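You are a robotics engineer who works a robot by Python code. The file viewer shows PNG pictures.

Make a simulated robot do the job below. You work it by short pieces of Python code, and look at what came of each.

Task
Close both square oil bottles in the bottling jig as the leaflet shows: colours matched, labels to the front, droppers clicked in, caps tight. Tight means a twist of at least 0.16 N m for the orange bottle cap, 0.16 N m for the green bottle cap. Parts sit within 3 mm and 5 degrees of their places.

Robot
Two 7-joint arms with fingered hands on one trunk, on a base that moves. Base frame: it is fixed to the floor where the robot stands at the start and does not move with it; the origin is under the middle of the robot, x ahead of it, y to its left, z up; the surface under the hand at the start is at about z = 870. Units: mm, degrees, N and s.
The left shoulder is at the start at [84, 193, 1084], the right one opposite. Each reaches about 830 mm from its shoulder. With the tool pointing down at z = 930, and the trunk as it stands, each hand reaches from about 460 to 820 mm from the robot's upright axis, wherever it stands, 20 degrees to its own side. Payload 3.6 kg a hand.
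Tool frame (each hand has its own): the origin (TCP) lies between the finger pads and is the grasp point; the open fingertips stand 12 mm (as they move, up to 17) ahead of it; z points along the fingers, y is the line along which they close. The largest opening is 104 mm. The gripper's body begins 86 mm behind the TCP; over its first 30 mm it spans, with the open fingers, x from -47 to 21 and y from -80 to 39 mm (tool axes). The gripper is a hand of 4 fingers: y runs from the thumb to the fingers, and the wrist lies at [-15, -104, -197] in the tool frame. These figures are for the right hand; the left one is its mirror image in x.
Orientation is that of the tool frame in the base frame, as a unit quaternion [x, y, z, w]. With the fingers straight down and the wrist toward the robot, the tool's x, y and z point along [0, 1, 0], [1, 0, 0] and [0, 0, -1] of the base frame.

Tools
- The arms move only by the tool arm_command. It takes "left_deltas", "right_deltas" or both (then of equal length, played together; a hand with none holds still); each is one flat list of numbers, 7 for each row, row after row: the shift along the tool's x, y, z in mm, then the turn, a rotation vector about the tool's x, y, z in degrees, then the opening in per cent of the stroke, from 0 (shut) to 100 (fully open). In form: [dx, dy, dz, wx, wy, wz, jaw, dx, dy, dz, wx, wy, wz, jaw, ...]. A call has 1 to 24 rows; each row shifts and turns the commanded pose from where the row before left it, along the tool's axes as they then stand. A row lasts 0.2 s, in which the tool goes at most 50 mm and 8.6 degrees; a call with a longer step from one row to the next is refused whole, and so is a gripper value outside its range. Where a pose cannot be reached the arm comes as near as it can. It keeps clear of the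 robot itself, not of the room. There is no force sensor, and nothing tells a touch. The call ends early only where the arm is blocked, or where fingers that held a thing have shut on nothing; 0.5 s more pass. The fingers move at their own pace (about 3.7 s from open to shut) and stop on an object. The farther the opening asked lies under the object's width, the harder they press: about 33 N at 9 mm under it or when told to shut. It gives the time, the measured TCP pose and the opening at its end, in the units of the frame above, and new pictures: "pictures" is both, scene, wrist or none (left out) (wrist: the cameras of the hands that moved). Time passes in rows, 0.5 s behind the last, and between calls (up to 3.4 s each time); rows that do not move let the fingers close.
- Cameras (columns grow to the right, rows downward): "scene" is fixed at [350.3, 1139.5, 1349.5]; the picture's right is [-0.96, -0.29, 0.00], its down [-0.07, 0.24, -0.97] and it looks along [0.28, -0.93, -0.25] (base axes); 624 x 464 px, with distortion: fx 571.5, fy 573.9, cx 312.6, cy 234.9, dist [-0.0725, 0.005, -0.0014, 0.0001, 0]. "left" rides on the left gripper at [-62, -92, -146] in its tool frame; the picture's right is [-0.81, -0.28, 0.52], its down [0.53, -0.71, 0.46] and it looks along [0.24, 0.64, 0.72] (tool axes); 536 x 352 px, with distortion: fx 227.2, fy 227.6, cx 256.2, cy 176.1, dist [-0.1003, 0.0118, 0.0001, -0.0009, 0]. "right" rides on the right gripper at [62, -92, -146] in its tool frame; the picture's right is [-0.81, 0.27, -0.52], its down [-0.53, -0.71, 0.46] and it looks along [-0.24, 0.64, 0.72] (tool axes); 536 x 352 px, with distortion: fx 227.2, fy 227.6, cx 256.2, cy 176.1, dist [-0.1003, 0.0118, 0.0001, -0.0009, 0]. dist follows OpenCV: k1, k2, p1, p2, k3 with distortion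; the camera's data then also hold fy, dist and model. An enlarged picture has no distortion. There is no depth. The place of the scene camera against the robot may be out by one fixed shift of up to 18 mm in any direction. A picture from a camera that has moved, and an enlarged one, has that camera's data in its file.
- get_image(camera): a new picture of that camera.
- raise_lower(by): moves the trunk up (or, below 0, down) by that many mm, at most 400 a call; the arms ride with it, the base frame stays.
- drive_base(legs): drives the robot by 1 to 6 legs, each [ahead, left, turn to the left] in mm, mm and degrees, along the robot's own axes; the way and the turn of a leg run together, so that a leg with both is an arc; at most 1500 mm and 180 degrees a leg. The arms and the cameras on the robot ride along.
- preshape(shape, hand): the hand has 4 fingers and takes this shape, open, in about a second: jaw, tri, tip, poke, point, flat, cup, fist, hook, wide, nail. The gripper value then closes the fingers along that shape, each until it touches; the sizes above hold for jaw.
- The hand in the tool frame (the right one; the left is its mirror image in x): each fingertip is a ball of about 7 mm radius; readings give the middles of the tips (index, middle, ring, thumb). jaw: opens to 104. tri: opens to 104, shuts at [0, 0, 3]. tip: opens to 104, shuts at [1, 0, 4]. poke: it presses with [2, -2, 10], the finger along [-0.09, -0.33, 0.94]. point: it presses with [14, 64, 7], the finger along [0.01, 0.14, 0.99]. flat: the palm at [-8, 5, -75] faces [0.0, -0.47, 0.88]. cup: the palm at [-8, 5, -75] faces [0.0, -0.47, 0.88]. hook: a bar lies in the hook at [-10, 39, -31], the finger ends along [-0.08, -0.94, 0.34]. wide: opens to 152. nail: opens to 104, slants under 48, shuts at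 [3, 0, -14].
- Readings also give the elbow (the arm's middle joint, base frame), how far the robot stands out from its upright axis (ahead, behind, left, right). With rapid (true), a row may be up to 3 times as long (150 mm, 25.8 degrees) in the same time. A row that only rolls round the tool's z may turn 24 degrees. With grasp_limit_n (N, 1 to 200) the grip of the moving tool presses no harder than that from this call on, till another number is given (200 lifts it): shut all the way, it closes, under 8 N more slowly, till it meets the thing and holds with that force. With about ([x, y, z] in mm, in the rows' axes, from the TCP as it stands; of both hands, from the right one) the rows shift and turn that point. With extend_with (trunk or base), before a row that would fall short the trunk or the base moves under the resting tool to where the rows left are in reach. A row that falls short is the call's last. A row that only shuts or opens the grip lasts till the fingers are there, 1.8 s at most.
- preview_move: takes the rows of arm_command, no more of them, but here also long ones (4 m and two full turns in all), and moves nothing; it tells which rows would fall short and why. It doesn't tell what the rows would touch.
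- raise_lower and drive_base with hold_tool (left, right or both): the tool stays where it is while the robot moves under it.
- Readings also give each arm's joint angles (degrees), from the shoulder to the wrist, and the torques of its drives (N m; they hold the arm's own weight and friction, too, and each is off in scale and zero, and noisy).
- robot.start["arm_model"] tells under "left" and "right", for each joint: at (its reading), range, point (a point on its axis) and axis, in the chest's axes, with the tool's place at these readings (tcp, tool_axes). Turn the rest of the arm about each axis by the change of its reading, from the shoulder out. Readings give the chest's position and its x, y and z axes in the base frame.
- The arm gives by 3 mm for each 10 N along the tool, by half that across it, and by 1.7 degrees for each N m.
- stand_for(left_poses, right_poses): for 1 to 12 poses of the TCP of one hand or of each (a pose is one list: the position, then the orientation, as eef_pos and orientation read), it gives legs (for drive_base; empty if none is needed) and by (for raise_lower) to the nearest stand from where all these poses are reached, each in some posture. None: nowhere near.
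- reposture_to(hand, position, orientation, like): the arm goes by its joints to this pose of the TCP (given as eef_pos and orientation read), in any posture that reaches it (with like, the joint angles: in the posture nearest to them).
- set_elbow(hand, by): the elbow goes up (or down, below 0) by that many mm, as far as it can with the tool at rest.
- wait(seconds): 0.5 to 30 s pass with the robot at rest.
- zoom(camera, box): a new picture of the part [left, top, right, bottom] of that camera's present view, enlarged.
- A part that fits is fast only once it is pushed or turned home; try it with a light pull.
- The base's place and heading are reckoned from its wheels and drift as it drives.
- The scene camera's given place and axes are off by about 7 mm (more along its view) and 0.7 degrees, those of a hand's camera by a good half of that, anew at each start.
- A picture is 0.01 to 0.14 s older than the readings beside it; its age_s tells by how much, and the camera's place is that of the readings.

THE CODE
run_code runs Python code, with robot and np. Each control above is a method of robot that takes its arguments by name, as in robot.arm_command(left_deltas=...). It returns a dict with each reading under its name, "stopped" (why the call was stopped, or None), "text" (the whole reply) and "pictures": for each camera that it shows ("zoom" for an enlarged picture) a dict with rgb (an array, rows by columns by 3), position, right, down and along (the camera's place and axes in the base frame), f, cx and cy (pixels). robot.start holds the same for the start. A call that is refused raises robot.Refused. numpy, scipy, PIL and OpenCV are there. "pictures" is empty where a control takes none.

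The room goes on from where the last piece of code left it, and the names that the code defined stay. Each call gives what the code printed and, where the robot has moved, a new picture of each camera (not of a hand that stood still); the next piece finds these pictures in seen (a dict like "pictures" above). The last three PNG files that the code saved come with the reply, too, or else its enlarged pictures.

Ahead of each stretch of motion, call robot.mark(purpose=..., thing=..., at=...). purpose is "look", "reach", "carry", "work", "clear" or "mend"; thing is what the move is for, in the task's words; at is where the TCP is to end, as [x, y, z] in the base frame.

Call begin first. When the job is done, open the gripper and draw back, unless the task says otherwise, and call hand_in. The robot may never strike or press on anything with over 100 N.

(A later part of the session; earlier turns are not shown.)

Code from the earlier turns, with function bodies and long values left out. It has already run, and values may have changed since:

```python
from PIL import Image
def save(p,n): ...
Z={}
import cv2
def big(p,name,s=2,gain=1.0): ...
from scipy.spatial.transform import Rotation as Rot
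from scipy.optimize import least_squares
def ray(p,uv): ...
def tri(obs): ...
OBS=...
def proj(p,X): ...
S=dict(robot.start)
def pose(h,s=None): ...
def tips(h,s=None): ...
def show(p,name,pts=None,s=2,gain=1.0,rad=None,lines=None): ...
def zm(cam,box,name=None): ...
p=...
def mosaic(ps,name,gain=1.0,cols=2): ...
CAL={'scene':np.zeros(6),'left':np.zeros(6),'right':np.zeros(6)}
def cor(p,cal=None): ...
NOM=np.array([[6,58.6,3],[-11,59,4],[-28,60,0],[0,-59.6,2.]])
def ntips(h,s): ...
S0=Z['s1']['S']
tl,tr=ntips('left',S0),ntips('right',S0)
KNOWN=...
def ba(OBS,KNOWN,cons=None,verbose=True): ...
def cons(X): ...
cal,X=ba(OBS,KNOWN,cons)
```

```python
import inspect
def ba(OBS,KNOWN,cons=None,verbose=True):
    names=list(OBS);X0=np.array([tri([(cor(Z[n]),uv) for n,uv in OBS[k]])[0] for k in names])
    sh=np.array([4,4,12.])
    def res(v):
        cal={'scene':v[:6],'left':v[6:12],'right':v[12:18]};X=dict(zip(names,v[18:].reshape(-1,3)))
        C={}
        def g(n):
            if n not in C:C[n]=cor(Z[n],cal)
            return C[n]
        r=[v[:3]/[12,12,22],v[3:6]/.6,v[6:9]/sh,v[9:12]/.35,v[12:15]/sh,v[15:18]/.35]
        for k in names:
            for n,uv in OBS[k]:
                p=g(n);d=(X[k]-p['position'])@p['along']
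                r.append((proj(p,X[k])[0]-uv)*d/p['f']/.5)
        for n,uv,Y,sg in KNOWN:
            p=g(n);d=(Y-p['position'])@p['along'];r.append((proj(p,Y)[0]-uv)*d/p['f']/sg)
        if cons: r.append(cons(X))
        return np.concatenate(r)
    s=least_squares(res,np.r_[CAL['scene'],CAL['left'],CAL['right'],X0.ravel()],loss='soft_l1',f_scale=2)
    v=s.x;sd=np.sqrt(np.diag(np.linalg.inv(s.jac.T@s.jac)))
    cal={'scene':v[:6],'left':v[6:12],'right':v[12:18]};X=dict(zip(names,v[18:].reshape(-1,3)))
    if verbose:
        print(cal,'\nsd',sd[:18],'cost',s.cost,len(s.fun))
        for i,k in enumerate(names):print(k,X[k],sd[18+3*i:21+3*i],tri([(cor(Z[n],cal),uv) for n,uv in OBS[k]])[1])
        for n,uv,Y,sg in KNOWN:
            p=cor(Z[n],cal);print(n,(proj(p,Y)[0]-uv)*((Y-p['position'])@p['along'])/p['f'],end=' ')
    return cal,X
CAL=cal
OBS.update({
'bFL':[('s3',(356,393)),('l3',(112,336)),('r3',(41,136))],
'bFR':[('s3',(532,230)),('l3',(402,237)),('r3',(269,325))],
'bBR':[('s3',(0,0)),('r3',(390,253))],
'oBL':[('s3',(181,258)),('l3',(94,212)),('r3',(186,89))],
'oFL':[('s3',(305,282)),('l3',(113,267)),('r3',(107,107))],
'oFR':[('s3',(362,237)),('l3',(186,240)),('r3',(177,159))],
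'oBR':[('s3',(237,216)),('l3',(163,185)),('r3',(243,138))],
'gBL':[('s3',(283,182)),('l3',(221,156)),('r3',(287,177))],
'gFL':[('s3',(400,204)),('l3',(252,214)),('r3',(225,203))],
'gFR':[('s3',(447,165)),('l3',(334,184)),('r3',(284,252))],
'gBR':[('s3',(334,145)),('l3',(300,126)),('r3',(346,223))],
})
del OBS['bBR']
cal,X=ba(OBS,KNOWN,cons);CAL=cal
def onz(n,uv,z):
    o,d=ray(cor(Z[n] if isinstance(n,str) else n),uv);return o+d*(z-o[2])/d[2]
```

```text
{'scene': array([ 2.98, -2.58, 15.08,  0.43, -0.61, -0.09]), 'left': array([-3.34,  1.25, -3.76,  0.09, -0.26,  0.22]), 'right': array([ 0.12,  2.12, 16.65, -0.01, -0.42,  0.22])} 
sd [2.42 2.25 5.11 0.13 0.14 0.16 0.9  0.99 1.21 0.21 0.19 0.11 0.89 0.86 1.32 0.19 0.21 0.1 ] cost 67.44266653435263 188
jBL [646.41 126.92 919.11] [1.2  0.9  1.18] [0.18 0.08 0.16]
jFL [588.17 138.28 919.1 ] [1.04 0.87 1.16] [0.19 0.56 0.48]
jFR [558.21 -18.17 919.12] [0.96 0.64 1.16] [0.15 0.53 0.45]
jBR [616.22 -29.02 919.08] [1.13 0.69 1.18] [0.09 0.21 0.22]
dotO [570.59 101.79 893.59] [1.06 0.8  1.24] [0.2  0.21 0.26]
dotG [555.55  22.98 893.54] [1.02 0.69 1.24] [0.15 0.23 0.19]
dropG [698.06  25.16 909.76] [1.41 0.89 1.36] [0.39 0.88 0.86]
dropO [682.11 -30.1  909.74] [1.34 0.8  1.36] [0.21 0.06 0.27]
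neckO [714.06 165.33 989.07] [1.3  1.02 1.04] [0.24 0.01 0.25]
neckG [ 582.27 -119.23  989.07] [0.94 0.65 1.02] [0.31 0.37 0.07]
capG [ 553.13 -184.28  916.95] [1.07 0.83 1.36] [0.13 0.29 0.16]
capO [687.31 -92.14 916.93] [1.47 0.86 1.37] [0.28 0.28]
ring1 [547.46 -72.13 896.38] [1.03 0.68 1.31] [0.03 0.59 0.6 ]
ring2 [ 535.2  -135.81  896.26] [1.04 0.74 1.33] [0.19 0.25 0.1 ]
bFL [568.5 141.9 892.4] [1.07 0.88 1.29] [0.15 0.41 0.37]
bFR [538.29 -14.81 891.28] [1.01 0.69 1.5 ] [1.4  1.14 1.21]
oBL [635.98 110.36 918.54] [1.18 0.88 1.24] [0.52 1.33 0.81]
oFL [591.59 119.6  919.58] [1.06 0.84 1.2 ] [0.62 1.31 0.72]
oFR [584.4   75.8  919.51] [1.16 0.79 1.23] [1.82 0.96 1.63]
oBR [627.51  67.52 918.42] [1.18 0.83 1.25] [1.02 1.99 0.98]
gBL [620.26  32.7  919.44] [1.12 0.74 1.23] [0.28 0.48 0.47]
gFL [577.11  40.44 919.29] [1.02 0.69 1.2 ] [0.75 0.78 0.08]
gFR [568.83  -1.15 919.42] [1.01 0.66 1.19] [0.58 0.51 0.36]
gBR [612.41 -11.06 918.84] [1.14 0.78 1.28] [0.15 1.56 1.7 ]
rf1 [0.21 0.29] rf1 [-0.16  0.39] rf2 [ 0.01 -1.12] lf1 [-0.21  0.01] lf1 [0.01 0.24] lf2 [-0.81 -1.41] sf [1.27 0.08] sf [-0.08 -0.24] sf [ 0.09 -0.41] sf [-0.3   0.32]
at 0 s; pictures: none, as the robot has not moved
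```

```python
for k in ['bFR','oBL','oFL','oFR','oBR','gBR','gBL','gFL','gFR']: OBS.pop(k)
cal,X=ba(OBS,KNOWN,cons,False);CAL=cal;print(CAL)
def full(cam):
    p=dict(robot.get_image(camera=cam)['pictures'][cam]);p['cam']=cam;p['S']={k:v for k,v in S.items() if k not in('pictures','text')};return p
def look(cam,P,name=None,k=6):
    p=cor(full(cam));u,v=proj(p,P)[0];H,W=p['rgb'].shape[:2];w,h=W/k/2,H/k/2
    u=np.clip(u,w,W-w);v=np.clip(v,h,H-h)
    return zm(cam,[u-w,v-h,u+w,v+h],name)
def rect(p,O,ex,ey,w,h,s=8,gain=1.0,grid=5):
    # image: columns along ex, rows along ey, centre O
    p=cor(p);a=(np.arange(int(w*s))+.5)/s-w/2;b=(np.arange(int(h*s))+.5)/s-h/2
    A,B=np.meshgrid(a,b);P=np.array(O)+A.reshape(-1,1)*np.array(ex)+B.reshape(-1,1)*np.array(ey)
    uv=proj(p,P).astype(np.float32)
    im=cv2.remap(p['rgb'],uv[:,0].reshape(A.shape),uv[:,1].reshape(A.shape),cv2.INTER_CUBIC)
    im=np.clip(im.astype(float)*gain,0,255).astype(np.uint8)
    if grid:
        for i in range(-int(w/2//grid),int(w/2//grid)+1):
            for j in range(-int(h/2//grid),int(h/2//grid)+1):
                c=(int((i*grid+w/2)*s),int((j*grid+h/2)*s))
                cv2.circle(im,c,2 if i==0 or j==0 else 1,(255,0,0) if i==0 or j==0 else (0,255,255),-1)
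    return {'rgb':im}
J=np.mean([X[k] for k in('jBL','jFL','jFR','jBR')],0)
d=X['jBL']+X['jFL']-X['jFR']-X['jBR'];JY=np.degrees(np.arctan2(d[1],d[0]))-90
print(J,JY,np.linalg.norm(d)/2,np.linalg.norm(X['jBL']-X['jFL']))
def ax(a):
    a=np.radians(a);return np.array([np.cos(a),np.sin(a),0]),np.array([-np.sin(a),np.cos(a),0])
ex,ey=ax(JY)
ims=[]
for sg in(1,-1):
    for c in('scene','left','right'):
        O=J+sg*40*ey
        ims.append(rect(look(c,O,c[0]+'pk%d'%sg,4.5),O,-ey,-ex,66,66,6,1.2))
mosaic(ims,'a.png',cols=3)
```

```text
{'scene': array([ 3.8 , -2.65, 13.96,  0.43, -0.66, -0.1 ]), 'left': array([-3.88,  1.36, -2.69,  0.11, -0.14,  0.23]), 'right': array([ 0.06,  2.22, 16.83,  0.  , -0.39,  0.23])}
[602.5   54.39 918.81] -10.897641670215194 158.98874796125168 59.34589200427662
a.png tile 396 396
at 0 s; pictures: a.png
```

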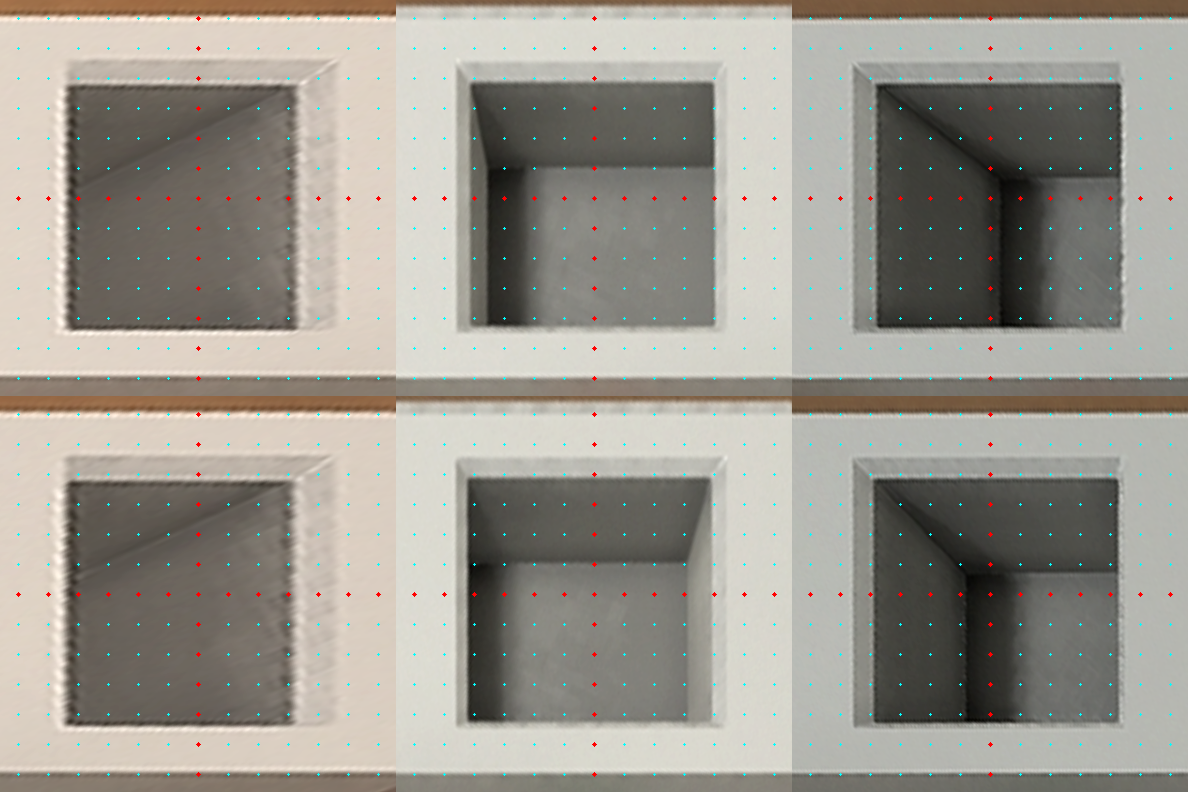

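```python
def circ(C,r,n=48,R=None):
    t=np.linspace(0,2*np.pi,n+1);v=np.c_[r*np.cos(t),r*np.sin(t),0*t]
    return np.array(C)+(R.apply(v) if R is not None else v)
def sq(C,w,yaw,c=0,R=None):
    h=w/2;v=np.array([[h,h-c],[h-c,h],[-h+c,h],[-h,h-c],[-h,-h+c],[-h+c,-h],[h-c,-h],[h,-h+c],[h,h-c]])
    v=np.c_[v,np.zeros(9)];v=Rot.from_euler('z',yaw,degrees=True).apply(v)
    return np.array(C)+(R.apply(v) if R is not None else v)
UP=np.array([0,0,1.])
def bottle(T,yaw,W=39):
    T=np.array(T);return [circ(T,10.3),circ(T,6.8),circ(T-19*UP,10.3),sq(T-31*UP,W+.6,yaw,3),sq(T-39*UP,W+.6,yaw,3),sq(T-103*UP,W,yaw,3)]
def ov(p,lines=None,pts=None,rad=None,s=1,gain=1.0):
    p=cor(p)
    im=cv2.resize(p['rgb'],None,fx=s,fy=s,interpolation=cv2.INTER_CUBIC)
    im=np.clip(im.astype(float)*gain,0,255).astype(np.uint8)
    if pts is not None:
        pts=np.atleast_2d(pts)
        for Y,uv in zip(pts,proj(p,pts)):
            if np.abs(uv).max()>1e4: continue
            c=tuple(int(round(v*16)) for v in ((uv+.5)*s-.5))
            cv2.circle(im,c,2*16,(255,0,0),-1,cv2.LINE_AA,4)
            if rad:
                d=(Y-p['position'])@p['along']; cv2.circle(im,c,int(abs(rad*p['f']/d*s*16)),(255,255,0),1,cv2.LINE_AA,4)
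    for L in (lines or []):
        uv=((proj(p,L)+.5)*s-.5)
        if np.abs(uv).max()>2e4: continue
        cv2.polylines(im,[np.round(uv*16).astype(np.int32)],False,(0,255,255),1,cv2.LINE_AA,4)
    return {'rgb':im}
def virt(p,P,size=100,n=400,up=UP):
    # upright virtual view centred on P, size mm wide
    q=cor(p);d=np.array(P)-q['position'];D=np.linalg.norm(d);d/=D
    r=np.cross(d,up);r/=np.linalg.norm(r);dn=np.cross(d,r);f=n*D/size
    u,v=np.meshgrid(np.arange(n),np.arange(n));c=(n-1)/2
    Y=q['position']+D*(d+((u.reshape(-1,1)-c)*r+(v.reshape(-1,1)-c)*dn)/f)
    uv=proj(q,Y).astype(np.float32)
    im=cv2.remap(q['rgb'],uv[:,0].reshape(n,n),uv[:,1].reshape(n,n),cv2.INTER_CUBIC)
    return dict(rgb=im,position=q['position'],right=r,down=dn,along=d,f=f,cx=c,cy=c,cam='v')
CAL['v']=np.zeros(6)
for nm,yaw,fn in(('neckO',-11,'a.png'),('neckG',-11,'b.png')):
    ims=[]
    for c in('scene','left','right'):
        P=X[nm]-52*UP;p=look(c,P,c[0]+nm,5.5 if c=='scene' else 4.5)
        ims.append(ov(virt(p,P,130,520),bottle(X[nm],yaw),gain=1.5))
    mosaic(ims,fn,cols=3)
```

```text
a.png tile 520 520
b.png tile 520 520
at 0 s; pictures: a.png, b.png
```

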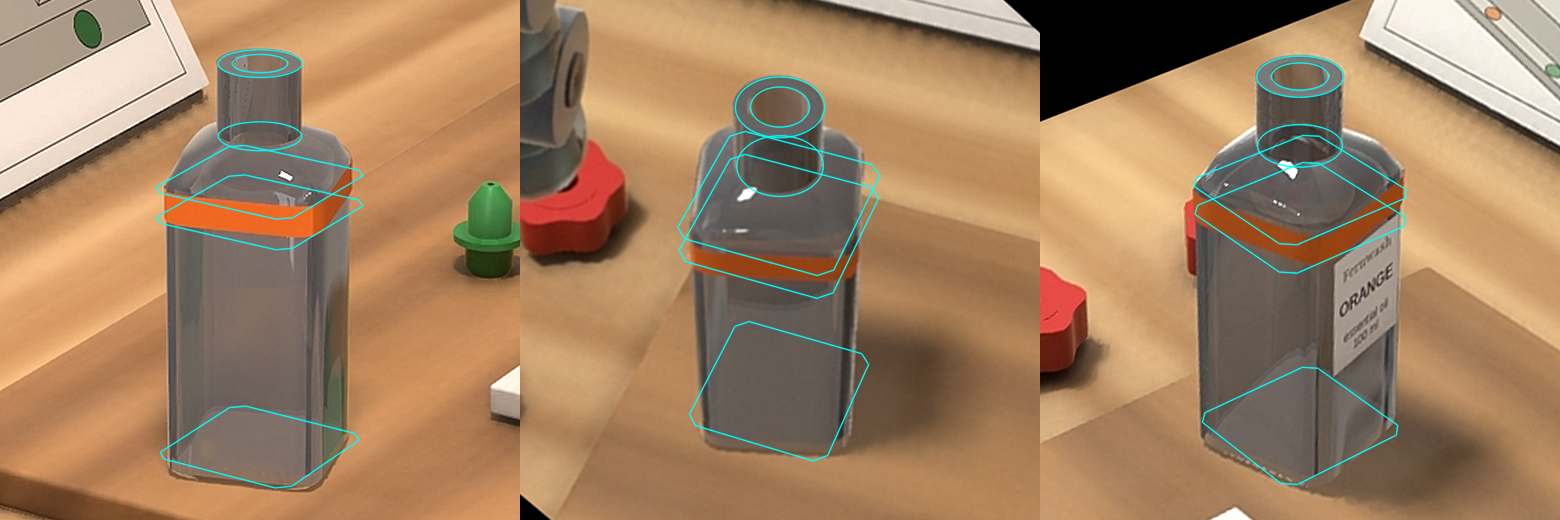

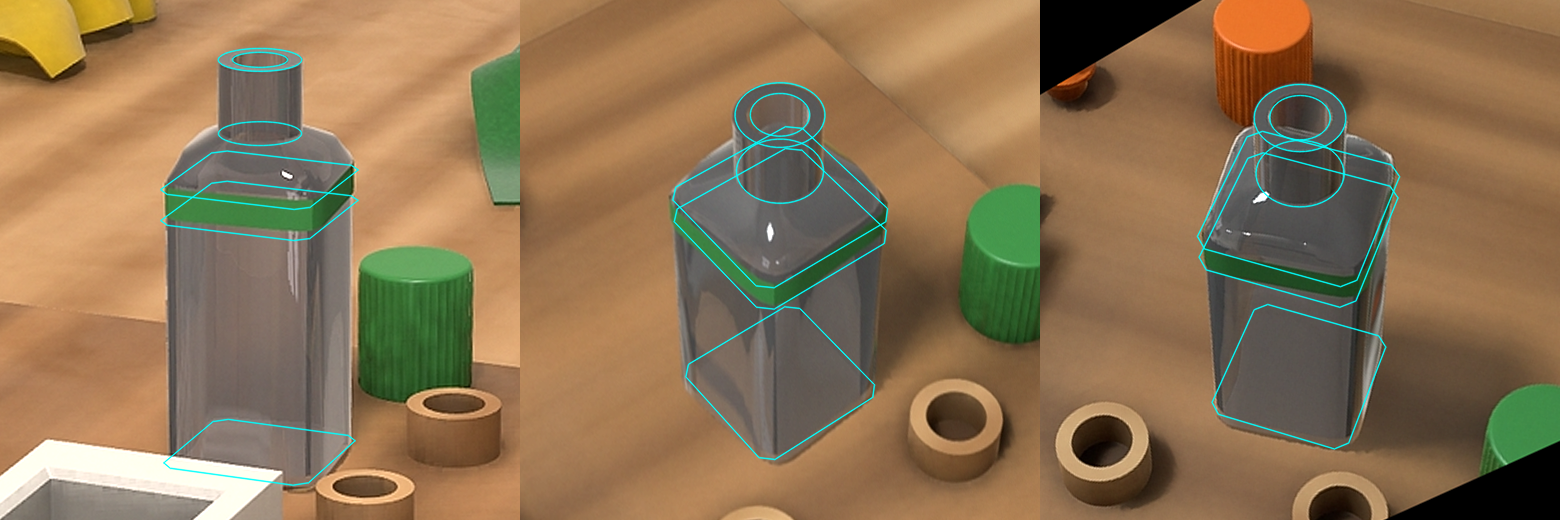

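```python
from scipy.optimize import minimize
def cmask(rgb,col):
    h=cv2.cvtColor(rgb,cv2.COLOR_RGB2HSV).astype(float)
    if col=='G': return ((h[...,0]>40)&(h[...,0]<85)&(h[...,1]>90)).astype(np.float32)
    return ((h[...,0]<16)&(h[...,1]>195)).astype(np.float32)
def rsq(w,r,n=4):
    h=w/2-r;v=[]
    for k,(a,b) in enumerate([(1,1),(-1,1),(-1,-1),(1,-1)]):
        for t in np.linspace(0,np.pi/2,n)+k*np.pi/2: v.append([a*h+r*np.cos(t),b*h+r*np.sin(t),0])
    return np.array(v)
def bandimg(p,T,R,W,r,z1,z2):
    v=rsq(W,r);A=T+R.apply(v-z1*UP);B=T+R.apply(v-z2*UP);a=proj(p,A);b=proj(p,B)
    n=p['rgb'].shape[0];im=np.zeros((n*2,n*2),np.uint8)
    for i in range(len(v)):
        j=(i+1)%len(v);nr=np.cross(A[j]-A[i],A[i]-B[i])
        if nr@(p['position']-A[i])>0:
            cv2.fillConvexPoly(im,np.round((np.array([a[i],a[j],b[j],b[i]])*2+.5)*16).astype(np.int32),255,8,4)
    return cv2.GaussianBlur(cv2.resize(im,(n,n),interpolation=cv2.INTER_AREA).astype(np.float32)/255,(0,0),2)
def fitband(ps,col,x0,free=None):
    ms=[cv2.GaussianBlur(cmask(p['rgb'],col),(0,0),2) for p in ps]
    x0=np.array(x0,float);free=free or list(range(len(x0)))
    def mk(p,x): return bandimg(p,x[:3],Rot.from_euler('zxy',x[3:6],degrees=True),x[6],x[7],30.5,30.5+x[8])
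    roi=[cv2.dilate((mk(p,x0)>.3).astype(np.uint8),np.ones((31,31)))>0 for p in ps]
    def res(v):
        x=x0.copy();x[free]+=v-10
        return np.concatenate([(mk(p,x)-m)[o] for p,m,o in zip(ps,ms,roi)])
    s=least_squares(res,np.full(len(free),10.),diff_step=.03,max_nfev=40);x=x0.copy();x[free]+=s.x-10
    return x,s.cost
BT={}
for nm,yaw in(('neckO',2),('neckG',-4)):
    ps=[virt(Z[c+nm],X[nm]-35*UP,70,280) for c in 'slr']
    x,c=fitband(ps,nm[-1],[*X[nm],yaw,0,0,39.5,3,7.5],[0,1,2,3,6,7,8]);print(nm,x,c,X[nm]);BT[nm[-1]]=x
ims=[]
def grid(im,s,step=5):
    a=im['rgb'].copy();n=a.shape[0];c=(n-1)/2
    for i in range(-20,21):
        for j in range(-20,21):
            cv2.circle(a,(int(round(c+i*step*s)),int(round(c+j*step*s))),1,(255,0,0) if i==0 or j==0 else (0,255,255),-1)
    return {'rgb':a}
for nm in('dropG','dropO','capG','capO'):
    P=X[nm]-15*UP;ims.append(grid(virt(look('scene',P,'s'+nm,10),P,50,500),10))
mosaic(ims,'a.png',1.4)
print({k:X[k] for k in X})
```

```text
neckO [714.15 165.24 989.67   5.55   0.     0.    39.73   5.25   6.71] 76.14336 [714.29 165.18 988.79]
neckG [ 582.7  -118.94  990.16   -4.81    0.      0.     41.      6.99    7.39] 59.629204 [ 582.55 -119.27  988.79]
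a.png tile 500 500
{'jBL': array([646.65, 126.77, 918.82]), 'jFL': array([588.41, 138.14, 918.81]), 'jFR': array([558.46, -18.22, 918.82]), 'jBR': array([616.48, -29.11, 918.79]), 'dotO': array([570.83, 101.67, 893.28]), 'dotG': array([555.79,  22.9 , 893.23]), 'dropG': array([698.35,  25.04, 909.44]), 'dropO': array([682.4 , -30.25, 909.41]), 'neckO': array([714.29, 165.18, 988.79]), 'neckG': array([ 582.55, -119.27,  988.79]), 'capG': array([ 553.37, -184.42,  916.64]), 'capO': array([687.74, -92.35, 916.63]), 'ring1': array([547.71, -72.22, 896.06]), 'ring2': array([ 535.43, -135.93,  895.94]), 'bFL': array([568.74, 141.77, 892.1 ])}
at 0 s; pictures: a.png
```

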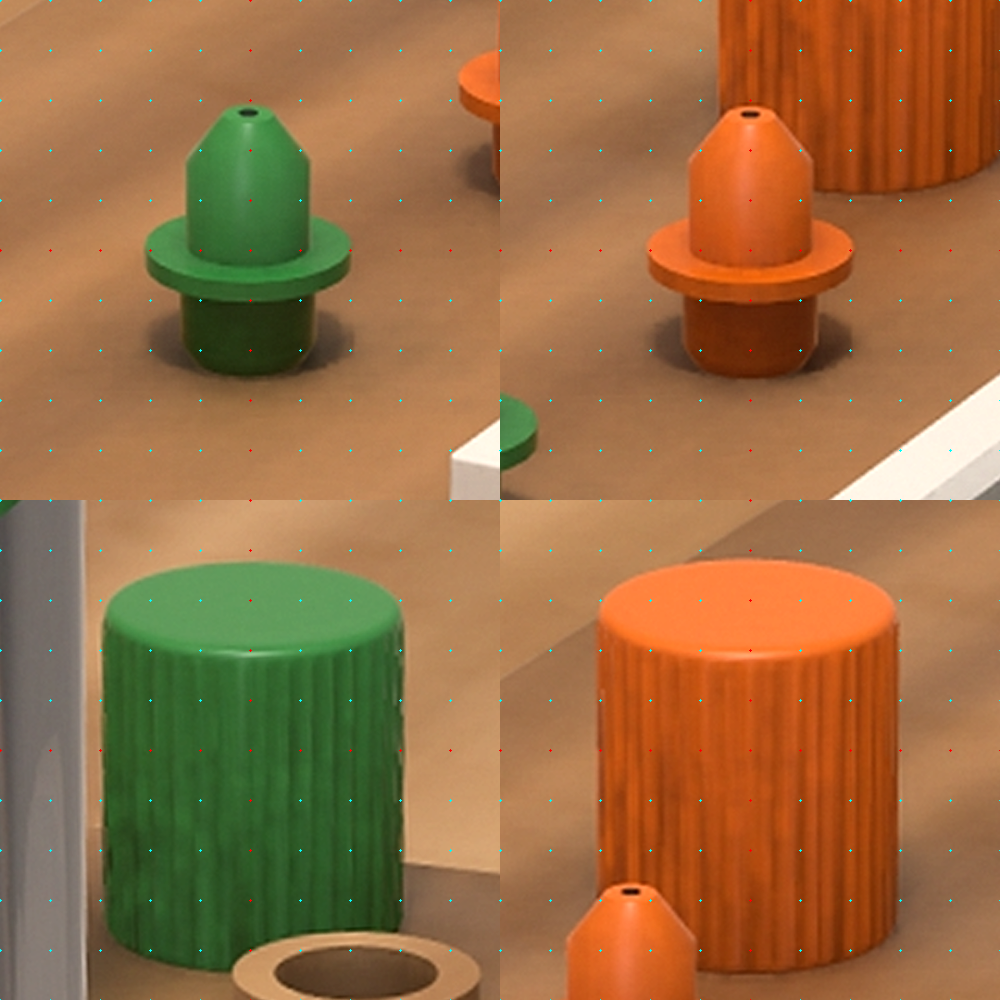

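```python
ims=[]
for k in 'OG':
    ex_,ey_=ax(BT[k][3])
    for c in 'slr': ims.append(rect(Z[c+'neck'+k],X['neck'+k]-36.8*UP,-ey_,-ex_,60,60,6,1.5))
mosaic(ims,'a.png',cols=3)
AM=robot.start['arm_model']
def rotm(a,t):
    K=np.array([[0,-a[2],a[1]],[a[2],0,-a[0]],[-a[1],a[0],0]]);return np.eye(3)+np.sin(t)*K+(1-np.cos(t))*K@K
MD={h:dict(at=np.array(AM[h]['at']),pt=np.array(AM[h]['point']),ax=np.array([np.array(a)/np.linalg.norm(a) for a in AM[h]['axis']]),tcp=np.array(AM[h]['tcp']),R=np.array(AM[h]['tool_axes']).T,rg=np.array(AM[h]['range'])) for h in AM}
def fk(h,q,chest=None,jac=False):
    m=MD[h];cp,cR=chest or (np.array(S['chest position']),np.array(S['chest axes']).T)
    R=cR.copy();t=cp.copy();A=[];Pn=[]
    for i in range(7):
        A.append(R@m['ax'][i]);Pn.append(R@m['pt'][i]+t)
        Ri=rotm(m['ax'][i],np.radians(q[i]-m['at'][i]));t=R@(m['pt'][i]-Ri@m['pt'][i])+t;R=R@Ri
    P=R@m['tcp']+t;Rt=R@m['R']
    if jac:
        A=np.array(A);return P,Rt,np.r_[np.cross(A,P-np.array(Pn)).T,A.T],np.array(Pn)
    return P,Rt
R0=Rot.from_quat([.70710678,.70710678,0,0])
def Ry(th): return Rot.from_euler('z',th,degrees=True)*R0
def ik(h,P,R,q,chest=None,it=60,marg=2):
    m=MD[h];q=np.array(q,float);lo,hi=m['rg'][:,0]+marg,m['rg'][:,1]-marg;Rm=R.as_matrix()
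    for k in range(it):
        p,r,Jm,_=fk(h,q,chest,True);e=np.r_[(P-p)/300,Rot.from_matrix(Rm@r.T).as_rotvec()];Jm=Jm.copy();Jm[:3]/=300
        if np.linalg.norm(e)<2e-4 and k>8:break
        u=(q-(lo+hi)/2)/((hi-lo)/2);g=-u**9*.1 if k<12 else 0*u
        w=np.ones(7)
        for _ in range(3):
            Jw=Jm*w;Jp=Jw.T@np.linalg.inv(Jw@Jw.T+1e-4*np.eye(6));dq=Jp@e+w*((np.eye(7)-Jp@Jw)@g)
            bad=((q<=lo+1e-6)&(dq<0))|((q>=hi-1e-6)&(dq>0))
            if not bad.any():break
            w[bad]=0
        dq*=min(1,.3/np.abs(dq).max());q=np.clip(q+np.degrees(dq),lo,hi)
    p,r=fk(h,q,chest);return q,np.linalg.norm(P-p)+5*np.degrees(np.linalg.norm(Rot.from_matrix(Rm@r.T).as_rotvec()))
for h in('left','right'):print(fk(h,S[h+'_joint angles'])[0],S[h+'_eef_pos'])
PK={'O':J+40*ey,'G':J-40*ey};print(PK)
def sweep(h,P,chest=None,q0=None):
    q=np.array(q0 if q0 is not None else S[h+'_joint angles']);p0,r0=fk(h,q,chest)
    for t in np.linspace(0,1,10):q,e=ik(h,p0+(P-p0)*t,Ry(0),q,chest)
    out=[];qc=q
    for sg in(-1,1):
        q=qc;th=0
        while abs(th)<300:
            q2,e=ik(h,P,Ry(th+sg*5),q,chest)
            if e>1:break
            q=q2;th+=sg*5
        out.append((th,q.round()))
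    return out,qc.round()
for h in('left','right'):
    for nm,P in(('bO',X['neckO']-45*UP),('bG',X['neckG']-45*UP),('pO',PK['O']+40*UP),('pG',PK['G']+40*UP),('cO',PK['O']+90*UP),('cG',PK['G']+90*UP)):
        print(h,nm,*sweep(h,P))
```

```text
a.png tile 360 360
[ 473.51  167.87 1153.34] [472.6, 168.5, 1154.7]
[ 419.26 -212.86 1120.72] [418.4, -212.0, 1122.0]
{'O': array([610.06,  93.67, 918.81]), 'G': array([594.94,  15.11, 918.81])}
left bO [(-60, array([124.,  19., -67.,  27.,  99., -78., -54.])), (70, array([130.,   3., -95.,  30.,  60., -97.,  94.]))] [126.  31. -82.  69.  66. -69.  40.]
left bG [(-115, array([126., -13., -70.,  19., 109., -93., -80.])), (55, array([ 131.,  -21.,  -90.,   44.,   63., -110.,  113.]))] [134.   2. -92.  81.  64. -83.  81.]
left pO [(-125, array([ 129.,    6.,  -80.,   17.,  118., -111., -105.])), (115, array([ 143.,  -11., -143.,   30.,  125., -113.,  139.]))] [131.  36. -86.  99.  64. -80.  64.]
left pG [(-130, array([ 129.,   -4.,  -79.,   14.,  117., -110., -104.])), (105, array([ 143.,  -21., -143.,   26.,  126., -113.,  136.]))] [133.  25. -89.  97.  64. -83.  74.]
left cO [(-120, array([ 135.,    4.,  -87.,   11.,  126., -113., -101.])), (105, array([ 150.,   -8., -136.,   37.,  118., -113.,  132.]))] [135.  35. -84.  96.  69. -84.  61.]
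left cG [(-125, array([ 134.,   -3.,  -76.,   13.,  117., -111.,  -97.])), (95, array([ 150.,  -17., -132.,   34.,  117., -113.,  130.]))] [138.  24. -86.  94.  69. -86.  70.]
right bO [(0, array([-47., 145.,  84.,  78.,  71., -91., 108.])), (0, array([-47., 145.,  84.,  78.,  71., -91., 108.]))] [-47. 145.  84.  78.  71. -91. 108.]
right bG [(-25, array([-47., 145.,  89., 104.,  61., -94.,  92.])), (95, array([-47., 144.,  84.,  70., 131., -75., -66.]))] [-27. 141.  63. 108.  73. -62.  75.]
right pO [(0, array([-45., 145.,  86.,  94.,  71., -91., 101.])), (0, array([-45., 145.,  86.,  94.,  71., -91., 101.]))] [-45. 145.  86.  94.  71. -91. 101.]
right pG [(0, array([-45., 145.,  86.,  99.,  69., -86.,  86.])), (0, array([-45., 145.,  86.,  99.,  69., -86.,  86.]))] [-45. 145.  86.  99.  69. -86.  86.]
right cO [(0, array([-41., 145.,  88.,  92.,  75., -91.,  98.])), (0, array([-41., 145.,  88.,  92.,  75., -91.,  98.]))] [-41. 145.  88.  92.  75. -91.  98.]
right cG [(0, array([-28., 145.,  76.,  96.,  80., -76.,  86.])), (0, array([-28., 145.,  76.,  96.,  80., -76.,  86.]))] [-28. 145.  76.  96.  80. -76.  86.]
at 0 s; pictures: a.png
```

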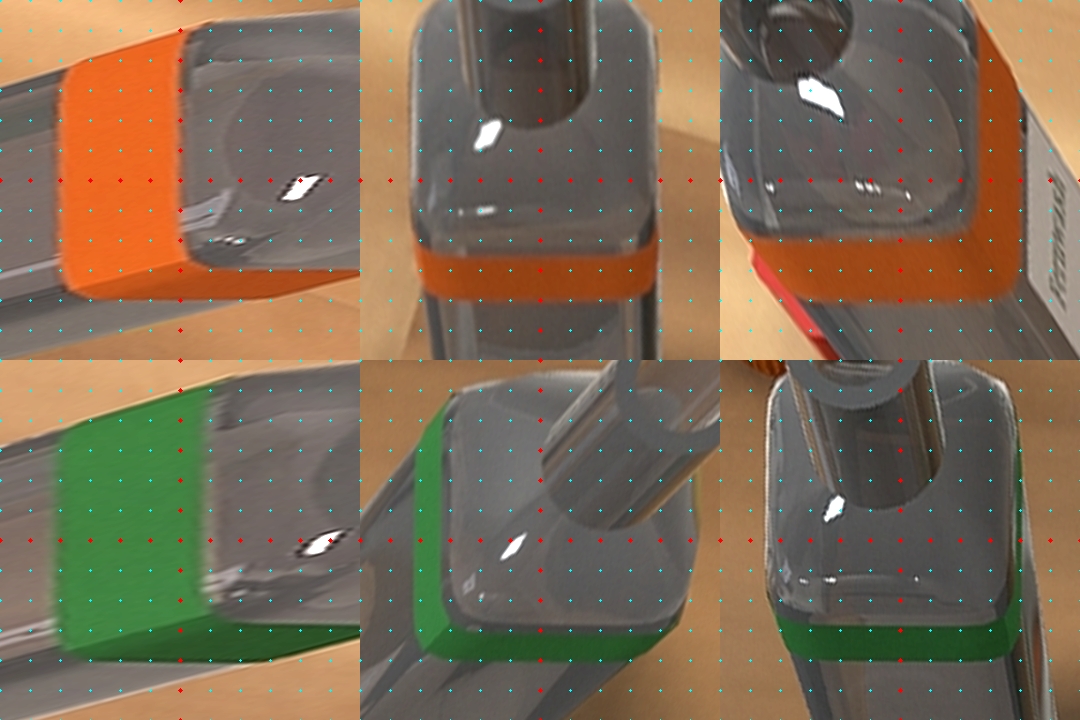

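```python
from scipy.spatial.transform import Slerp
for c in('scene','left','right'): Z['f0'+c]=full(c)
print('leaflet corner',tri([(cor(Z['f0scene']),(275,292)),(cor(Z['f0left']),(364,79)),(cor(Z['f0right']),(222,96))]), onz('f0scene',(157,361),871))
CMD={'left':[np.array([473.1,167.9,1153.9]),Ry(0),100.],'right':[np.array([418.4,-212.,1122.]),Ry(0),100.]}
LOG=[]
def upd(r):
    global S
    S={**S,**{k:v for k,v in r.items() if k not in('pictures',)}};LOG.append(dict(S))
def yaw(R):
    v=R.apply([0,1,0]);return np.degrees(np.arctan2(v[1],v[0]))
def rows_of(h,poses):
    P,R,_=CMD[h];out=[]
    for p,r,j in poses:
        out+=[*R.inv().apply(np.array(p)-P),*np.degrees((R.inv()*r).as_rotvec()),float(j)];P,R=np.array(p,float),r
    return [round(float(v),4) for v in out]
def rep(h='left'):
    P,R=pose(h);e=np.degrees((R*CMD[h][1].inv()).as_rotvec())
    print('t',S['t'],'stop',S['stopped'],'P',P,'err',P-CMD[h][0],'yaw %.1f'%yaw(R),'rot err',e,'w',S[h+'_gripper_width'],'\n tips',S[h+'_fingertips'],'\n q',S[h+'_joint angles'],'tau',S[h+'_joint torques'],'chest',S['chest position'])
def play(h,poses,quiet=False,**kw):
    for i in range(0,len(poses),24):
        ch=poses[i:i+24];r=robot.arm_command(**{h+'_deltas':rows_of(h,ch)},**kw);upd(r)
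        CMD[h]=[np.array(ch[-1][0],float),ch[-1][1],float(ch[-1][2])]
        if r['stopped']: print('STOPPED',r['text']);rep(h);raise RuntimeError('stopped')
    if not quiet: rep(h)
def rounded(pts,rad):
    pts=[np.array(p,float) for p in pts];out=[pts[0]]
    rad=np.broadcast_to(rad,(max(len(pts)-2,1),))
    for i in range(1,len(pts)-1):
        a,b,c=pts[i-1:i+2];la,lc=np.linalg.norm(a-b),np.linalg.norm(c-b)
        p0=b+(a-b)/la*min(rad[i-1],la*(.95 if i==1 else .5));p2=b+(c-b)/lc*min(rad[i-1],lc*(.95 if i==len(pts)-2 else .5))
        for t in np.linspace(0,1,15):out.append((1-t)**2*p0+2*t*(1-t)*b+t*t*p2)
    out.append(pts[-1]);out=np.array(out)
    s=np.r_[0,np.cumsum(np.linalg.norm(np.diff(out,axis=0),axis=1)+1e-9)];u=np.linspace(0,s[-1],400)
    return np.array([np.interp(u,s,out[:,k]) for k in range(3)]).T
def path(h,pts,th=None,jaw=None,rad=40,turn=(0,1),jw=(0,1),v=38,tilt=None,n=None):
    P0,Ra,j0=CMD[h];t0=yaw(Ra);th=t0 if th is None else th;jaw=j0 if jaw is None else jaw
    tl0=(Ra*Ry(t0).inv()).as_rotvec();tl1=np.zeros(3) if tilt is None else np.radians(tilt)
    C=rounded([P0]+list(pts),rad);u=np.linspace(0,1,len(C))
    sm=lambda a,b:(lambda x:.5*x+.5*x*x*(3-2*x))(np.clip((u-a)/(b-a),0,1))
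    F=sm(*turn);T=t0+(th-t0)*F;Jw=j0+(jaw-j0)*np.clip((u-jw[0])/(jw[1]-jw[0]),0,1)
    c=np.r_[0,np.cumsum(np.maximum(np.linalg.norm(np.diff(C,axis=0),axis=1)/v,np.abs(np.diff(T))/8.2)+1e-9)]
    N=n or max(2,int(np.ceil(c[-1]+2)))
    w=np.minimum(1,np.minimum(np.arange(1,N+1),np.arange(N,0,-1))/3);cs=np.cumsum(w)/w.sum()*c[-1]
    out=[]
    for x in cs:
        f=np.interp(x,c,F)
        out.append((np.array([np.interp(x,c,C[:,k]) for k in range(3)]),Rot.from_rotvec(tl0+(tl1-tl0)*f)*Ry(np.interp(x,c,T)),np.interp(x,c,Jw)))
    return out
def prev(h,wps):
    r=robot.preview_move(**{h+'_deltas':rows_of(h,[(np.array(p,float),Ry(t),CMD[h][2]) for p,t in wps])});print(r['text'])
def at(P,z): return np.array([P[0],P[1],z],float)
bO,bG=X['neckO'],X['neckG']
prev('left',[(at(bO,1030),5.5),(at(bO,947),5.5),(at(bO,1000),5.5),(at(PK['O'],1000),-101),(at(PK['O'],957),-101),(at(PK['O'],1030),-101),(at(bG,1030),-95),(at(bG,947),-95),(at(bG,1000),-95),(at((bG+PK['G'])/2,1000),-8),(at(PK['G'],1000),79),(at(PK['G'],957),79),(at(PK['G'],1030),79),(at(X['dropO'],1030),-20),(at(X['dropO'],905),-20)])
```

```text
leaflet corner (array([ 837.33, -110.42,  876.64]), array([2.4 , 4.89, 2.6 ])) [917.54 292.61 871.  ]
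every row is in reach
left fingertips at the last pose, as now bent (base frame): [[735.0, -56.0, 902.0], [742.0, -40.0, 901.0], [748.0, -24.0, 905.0], [627.0, -10.0, 903.0]]
at 0 s; pictures: scene
```

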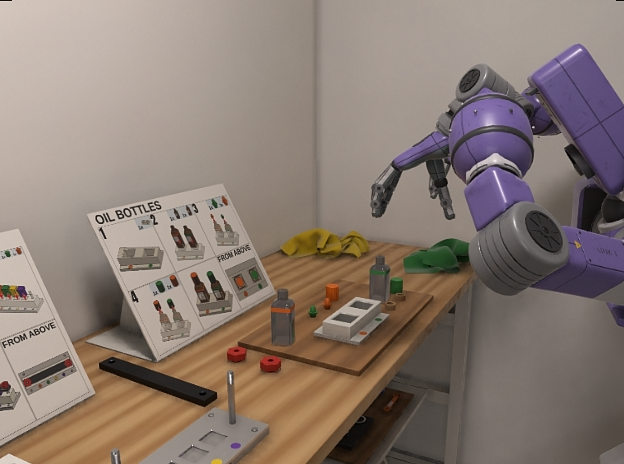

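```python
robot.mark(purpose='reach',thing='orange oil bottle',at=list(at(bO,947)))
r=robot.preshape(shape='tri',hand='left');upd(r);print(r['text'])
```

```text
t: 0.9
left_eef_pos: [472.6, 168.5, 1154.7]
left_orientation: [0.707, 0.707, 0.0, 0.0]
left_gripper_width: 101.9
left_shape: tri
left_fingertips: [[-8.2, 58.0, 2.5], [9.5, 58.5, 3.9], [24.8, -8.0, -49.8], [0.8, -59.1, 1.3]]
left_joint angles: [137.8, 44.2, -52.3, 110.6, 81.3, -115.2, 59.1]
left_joint torques: [13.47, -0.12, 4.91, -2.73, -0.35, 0.83, -0.17]
left_elbow: [314.3, 392.0, 1163.1]
right_eef_pos: [418.4, -212.1, 1122.0]
right_orientation: [0.707, 0.707, 0.001, 0.0]
right_gripper_width: 103.6
right_shape: jaw
right_fingertips: [[6.2, 57.8, 2.8], [-10.8, 59.0, 3.8], [-27.9, 58.8, 0.6], [-0.1, -59.2, 2.1]]
right_joint angles: [32.1, 126.7, 37.5, 124.8, 110.1, -69.0, 54.1]
right_joint torques: [5.9, 5.74, 4.51, -4.05, -0.5, 0.36, 0.1]
right_elbow: [110.5, -431.3, 1283.2]
trunk travel left (down, up): [-314.0, 222.0]
robot x, y, heading: [0.5, 2.4, 0.1]
stands out: [549.0, 282.0, 470.0, 509.0]
chest position: [68.2, -0.4, 1094.4]
chest axes: [[0.8335, 0.0, -0.5526], [0.0, 1.0, 0.0], [0.5526, 0.0, 0.8335]]
at 1 s; pictures: scene
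```

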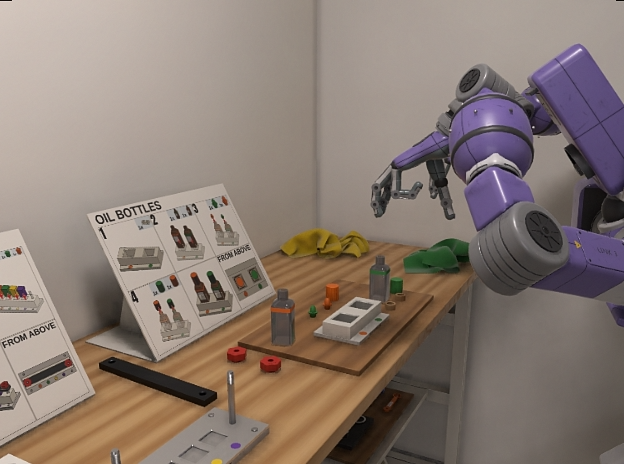

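```python
P,R=pose('left')
p=look('scene',P+35*UP,None,6)
a=rect(p,P+R.apply([25,0,-40]),-R.apply([0,1,0]),R.apply([0,0,1]),160,120,6,1.4,10)
mosaic([a],'a.png',cols=1)
```

```text
a.png tile 960 720
at 1 s; pictures: a.png
```

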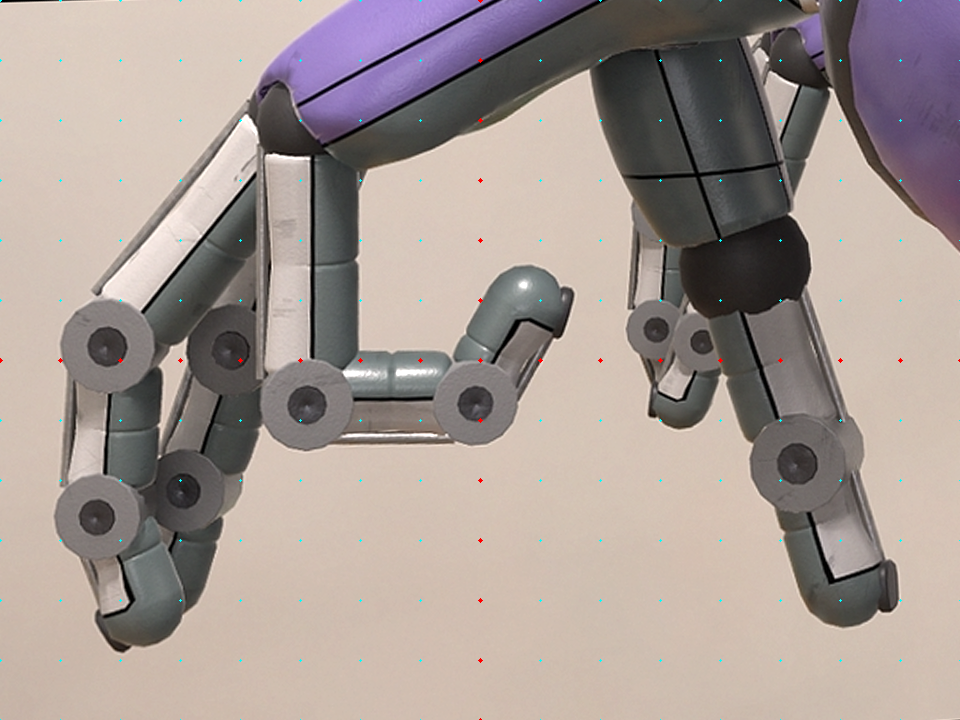

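```python
robot.mark(purpose='reach',thing='orange oil bottle',at=list(at(bO,947)))
ps=path('left',[at(bO,1070),at(bO,947)],th=5.5,jaw=68,rad=65,turn=(0,.7),jw=(0,.6));print(len(ps))
play('left',ps)
def views(P,name='a.png',size=120,cams=('scene','left','right'),lines=None,tp=True,tag=None,n=520,gain=1.5,pts=None):
    ims=[];out={}
    for c in cams:
        f=cor(full(c));D=np.linalg.norm(P-f['position']);H=f['rgb'].shape[0]
        k=float(np.clip(H/(size*1.25*f['f']/D),1,12))
        p=look(c,P,(c[0]+tag) if tag else None,k);v=virt(p,P,size,n);out[c[0]]=v
        im=ov(v,lines,tips('left')[[0,1,3]] if tp else pts,7 if tp else None,gain=gain);ims.append(im)
    mosaic(ims,name,cols=3);return out
V=views(bO-45*UP,size=130,tag='g1',lines=[circ(bO,10.3)])
```

```text
12
t 3.7 stop None P [714.1 166.7 946.5] err [-0.19  1.52 -0.5 ] yaw 5.5 rot err [ 0.25 -0.07  0.01] w 72.1 
 tips [[-8.6, 41.6, 3.6], [8.7, 43.0, 3.5], [25.2, -7.8, -55.2], [0.6, -43.0, 3.1]] 
 q [122.9, 29.8, -76.7, 69.0, 58.9, -75.0, 44.7] tau [20.7, 1.62, 6.18, 0.73, -0.33, 1.05, -0.14] chest [68.3, -0.4, 1094.6]
a.png tile 520 520
at 4 s; pictures: scene, left, a.png
```

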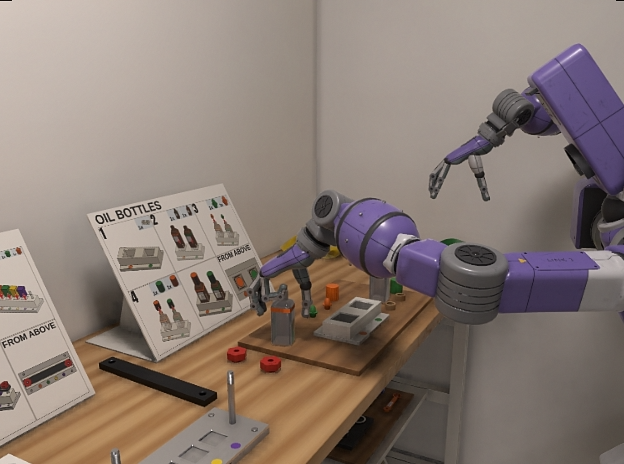

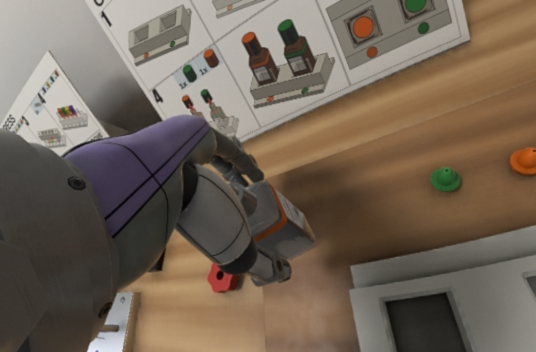

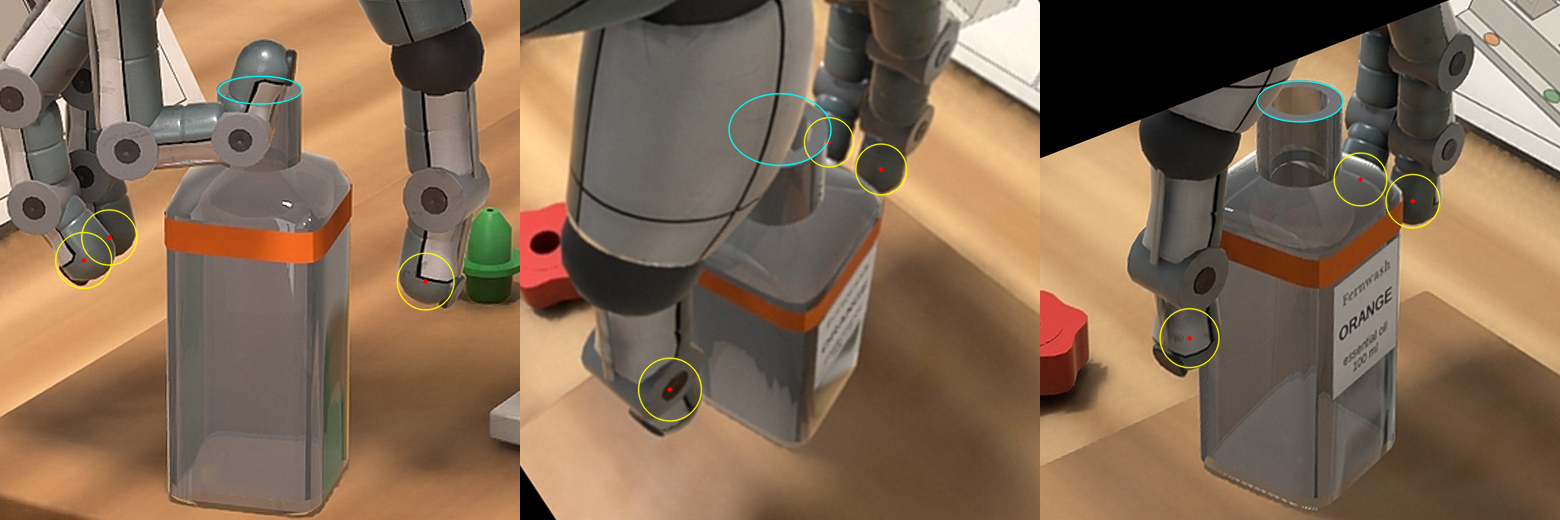

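```python
def dropper(T,R=None):
    T=np.array(T);u=UP if R is None else R.apply(UP)
    return [circ(T,2.3,R=R),circ(T-14.2*u,10.3,R=R),circ(T-24.5*u,6.7,R=R)]
ims=[]
for nm in('dropG','dropO','jBL'):
    p=look('left',X[nm]-(10*UP if nm[0]=='d' else 0),'l2'+nm,5);ims.append(ov(p,dropper(X[nm]) if nm[0]=='d' else None,X[nm],gain=1.5))
ims.append(zm('left',[220,0,330,110]))
mosaic(ims,'b.png')
def campose(h):
    p=full(h);P,R=pose(h);return R.inv().apply(p['position']-P)
print(campose('left'),campose('right'))
def grip(h,j,n=1,**kw): play(h,[(CMD[h][0],CMD[h][1],j)]*n,**kw)
grip('left',30,grasp_limit_n=20)
V=views(bO-45*UP,size=130,tag='g2',lines=[circ(bO,10.3),sq(bO-36.8*UP,40,5.5,3)])
```

```text
b.png tile 536 351
[ -62.92  -93.   -146.41] [  62.41  -92.29 -147.54]
t 5.4 stop None P [714.  166.8 946.7] err [-0.29  1.62 -0.3 ] yaw 5.5 rot err [ 0.25 -0.07  0.01] w 33.3 
 tips [[-8.7, 24.7, 4.5], [9.2, 24.7, 3.4], [25.0, -7.2, -61.4], [0.4, -24.8, 3.3]] 
 q [122.9, 29.9, -76.7, 69.0, 58.9, -75.1, 44.7] tau [21.21, 1.05, 6.2, 0.08, -0.25, 0.85, -0.2] chest [68.2, -0.4, 1094.6]
a.png tile 520 520
at 5 s; pictures: scene, left, b.png, a.png
```

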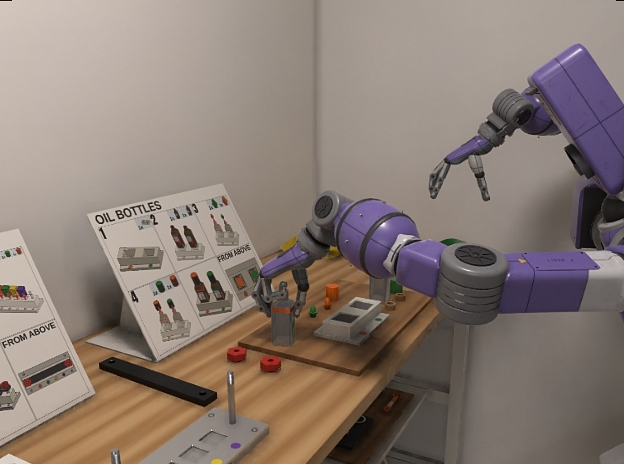

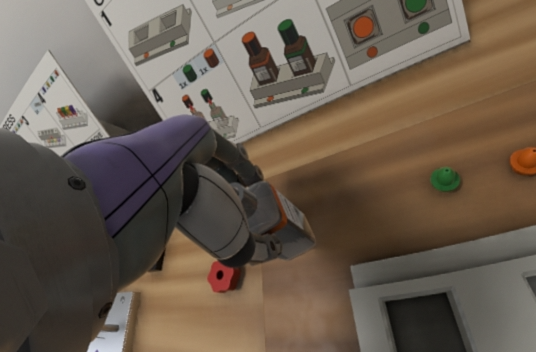

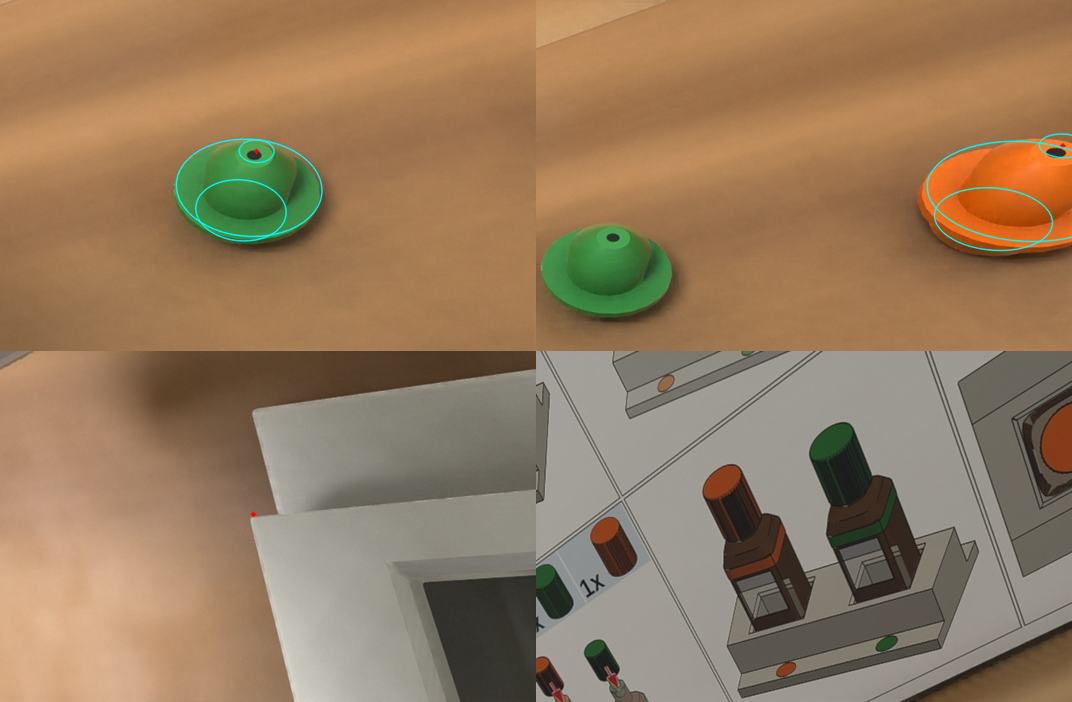

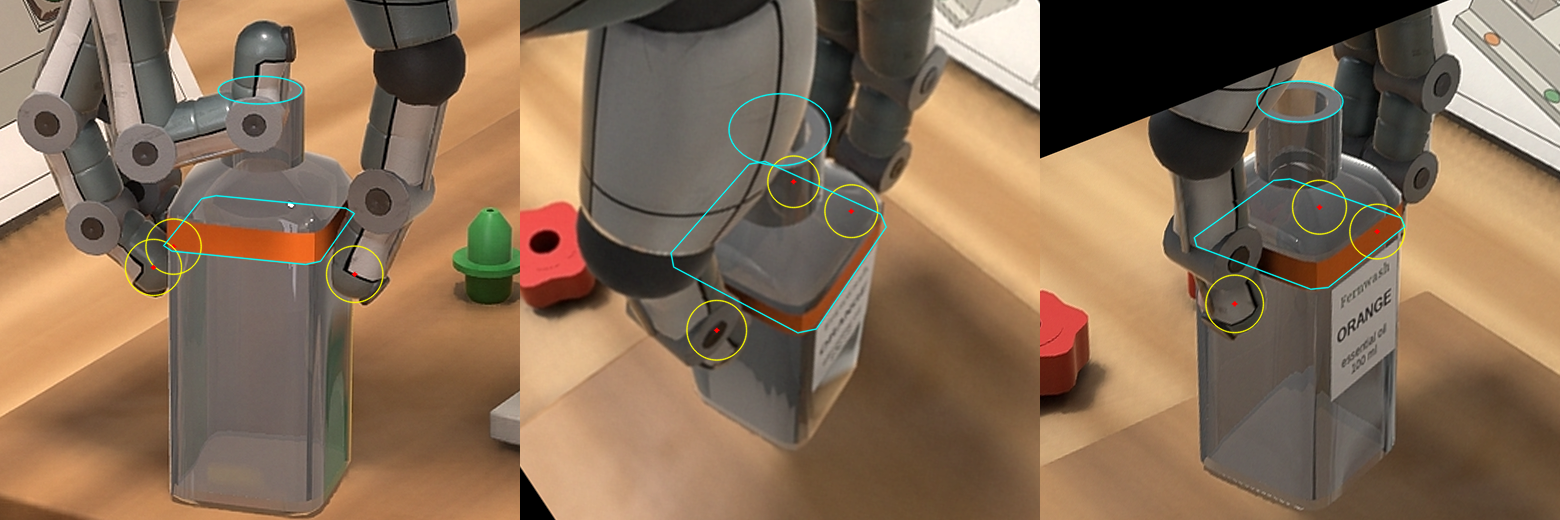

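```python
th=JY-90
off=Rot.from_euler('z',th-5.5,degrees=True).apply([0,-1.3,0])
tgt=at(PK['O']-off-np.array([0,1.0,0]),990)
robot.mark(purpose='carry',thing='orange oil bottle',at=list(at(tgt,957)))
ps=path('left',[at(bO,1012),at(tgt,1012),tgt],th=th,rad=[35,20],turn=(.1,.85),v=25);print(len(ps))
play('left',ps)
def pocket(k): return [sq(PK[k],44.7,JY),sq(PK[k]-2*UP,40.7,JY)]
T=at(PK['O'],988.8+43)
V=views(T-58*UP,size=140,tag='h1',tp=False,lines=pocket('O')+[circ(T,10.3),sq(T-36.8*UP,40,JY,3),sq(T-103.5*UP,39,JY,3)])
```

```text
17
t 9.2 stop None P [611.   93.  989.8] err [-0.31  0.7  -0.2 ] yaw -100.8 rot err [-0.24 -0.09  0.11] w 34.5 
 tips [[-8.0, 25.2, 4.5], [8.4, 24.3, 3.2], [24.9, -5.0, -66.2], [0.4, -24.8, 3.3]] 
 q [122.4, 20.7, -60.0, 49.1, 105.2, -99.1, -66.9] tau [21.9, 1.55, 5.43, 1.71, 0.51, 0.74, -0.17] chest [68.4, -0.5, 1094.4]
a.png tile 520 520
at 9 s; pictures: scene, left, a.png
```

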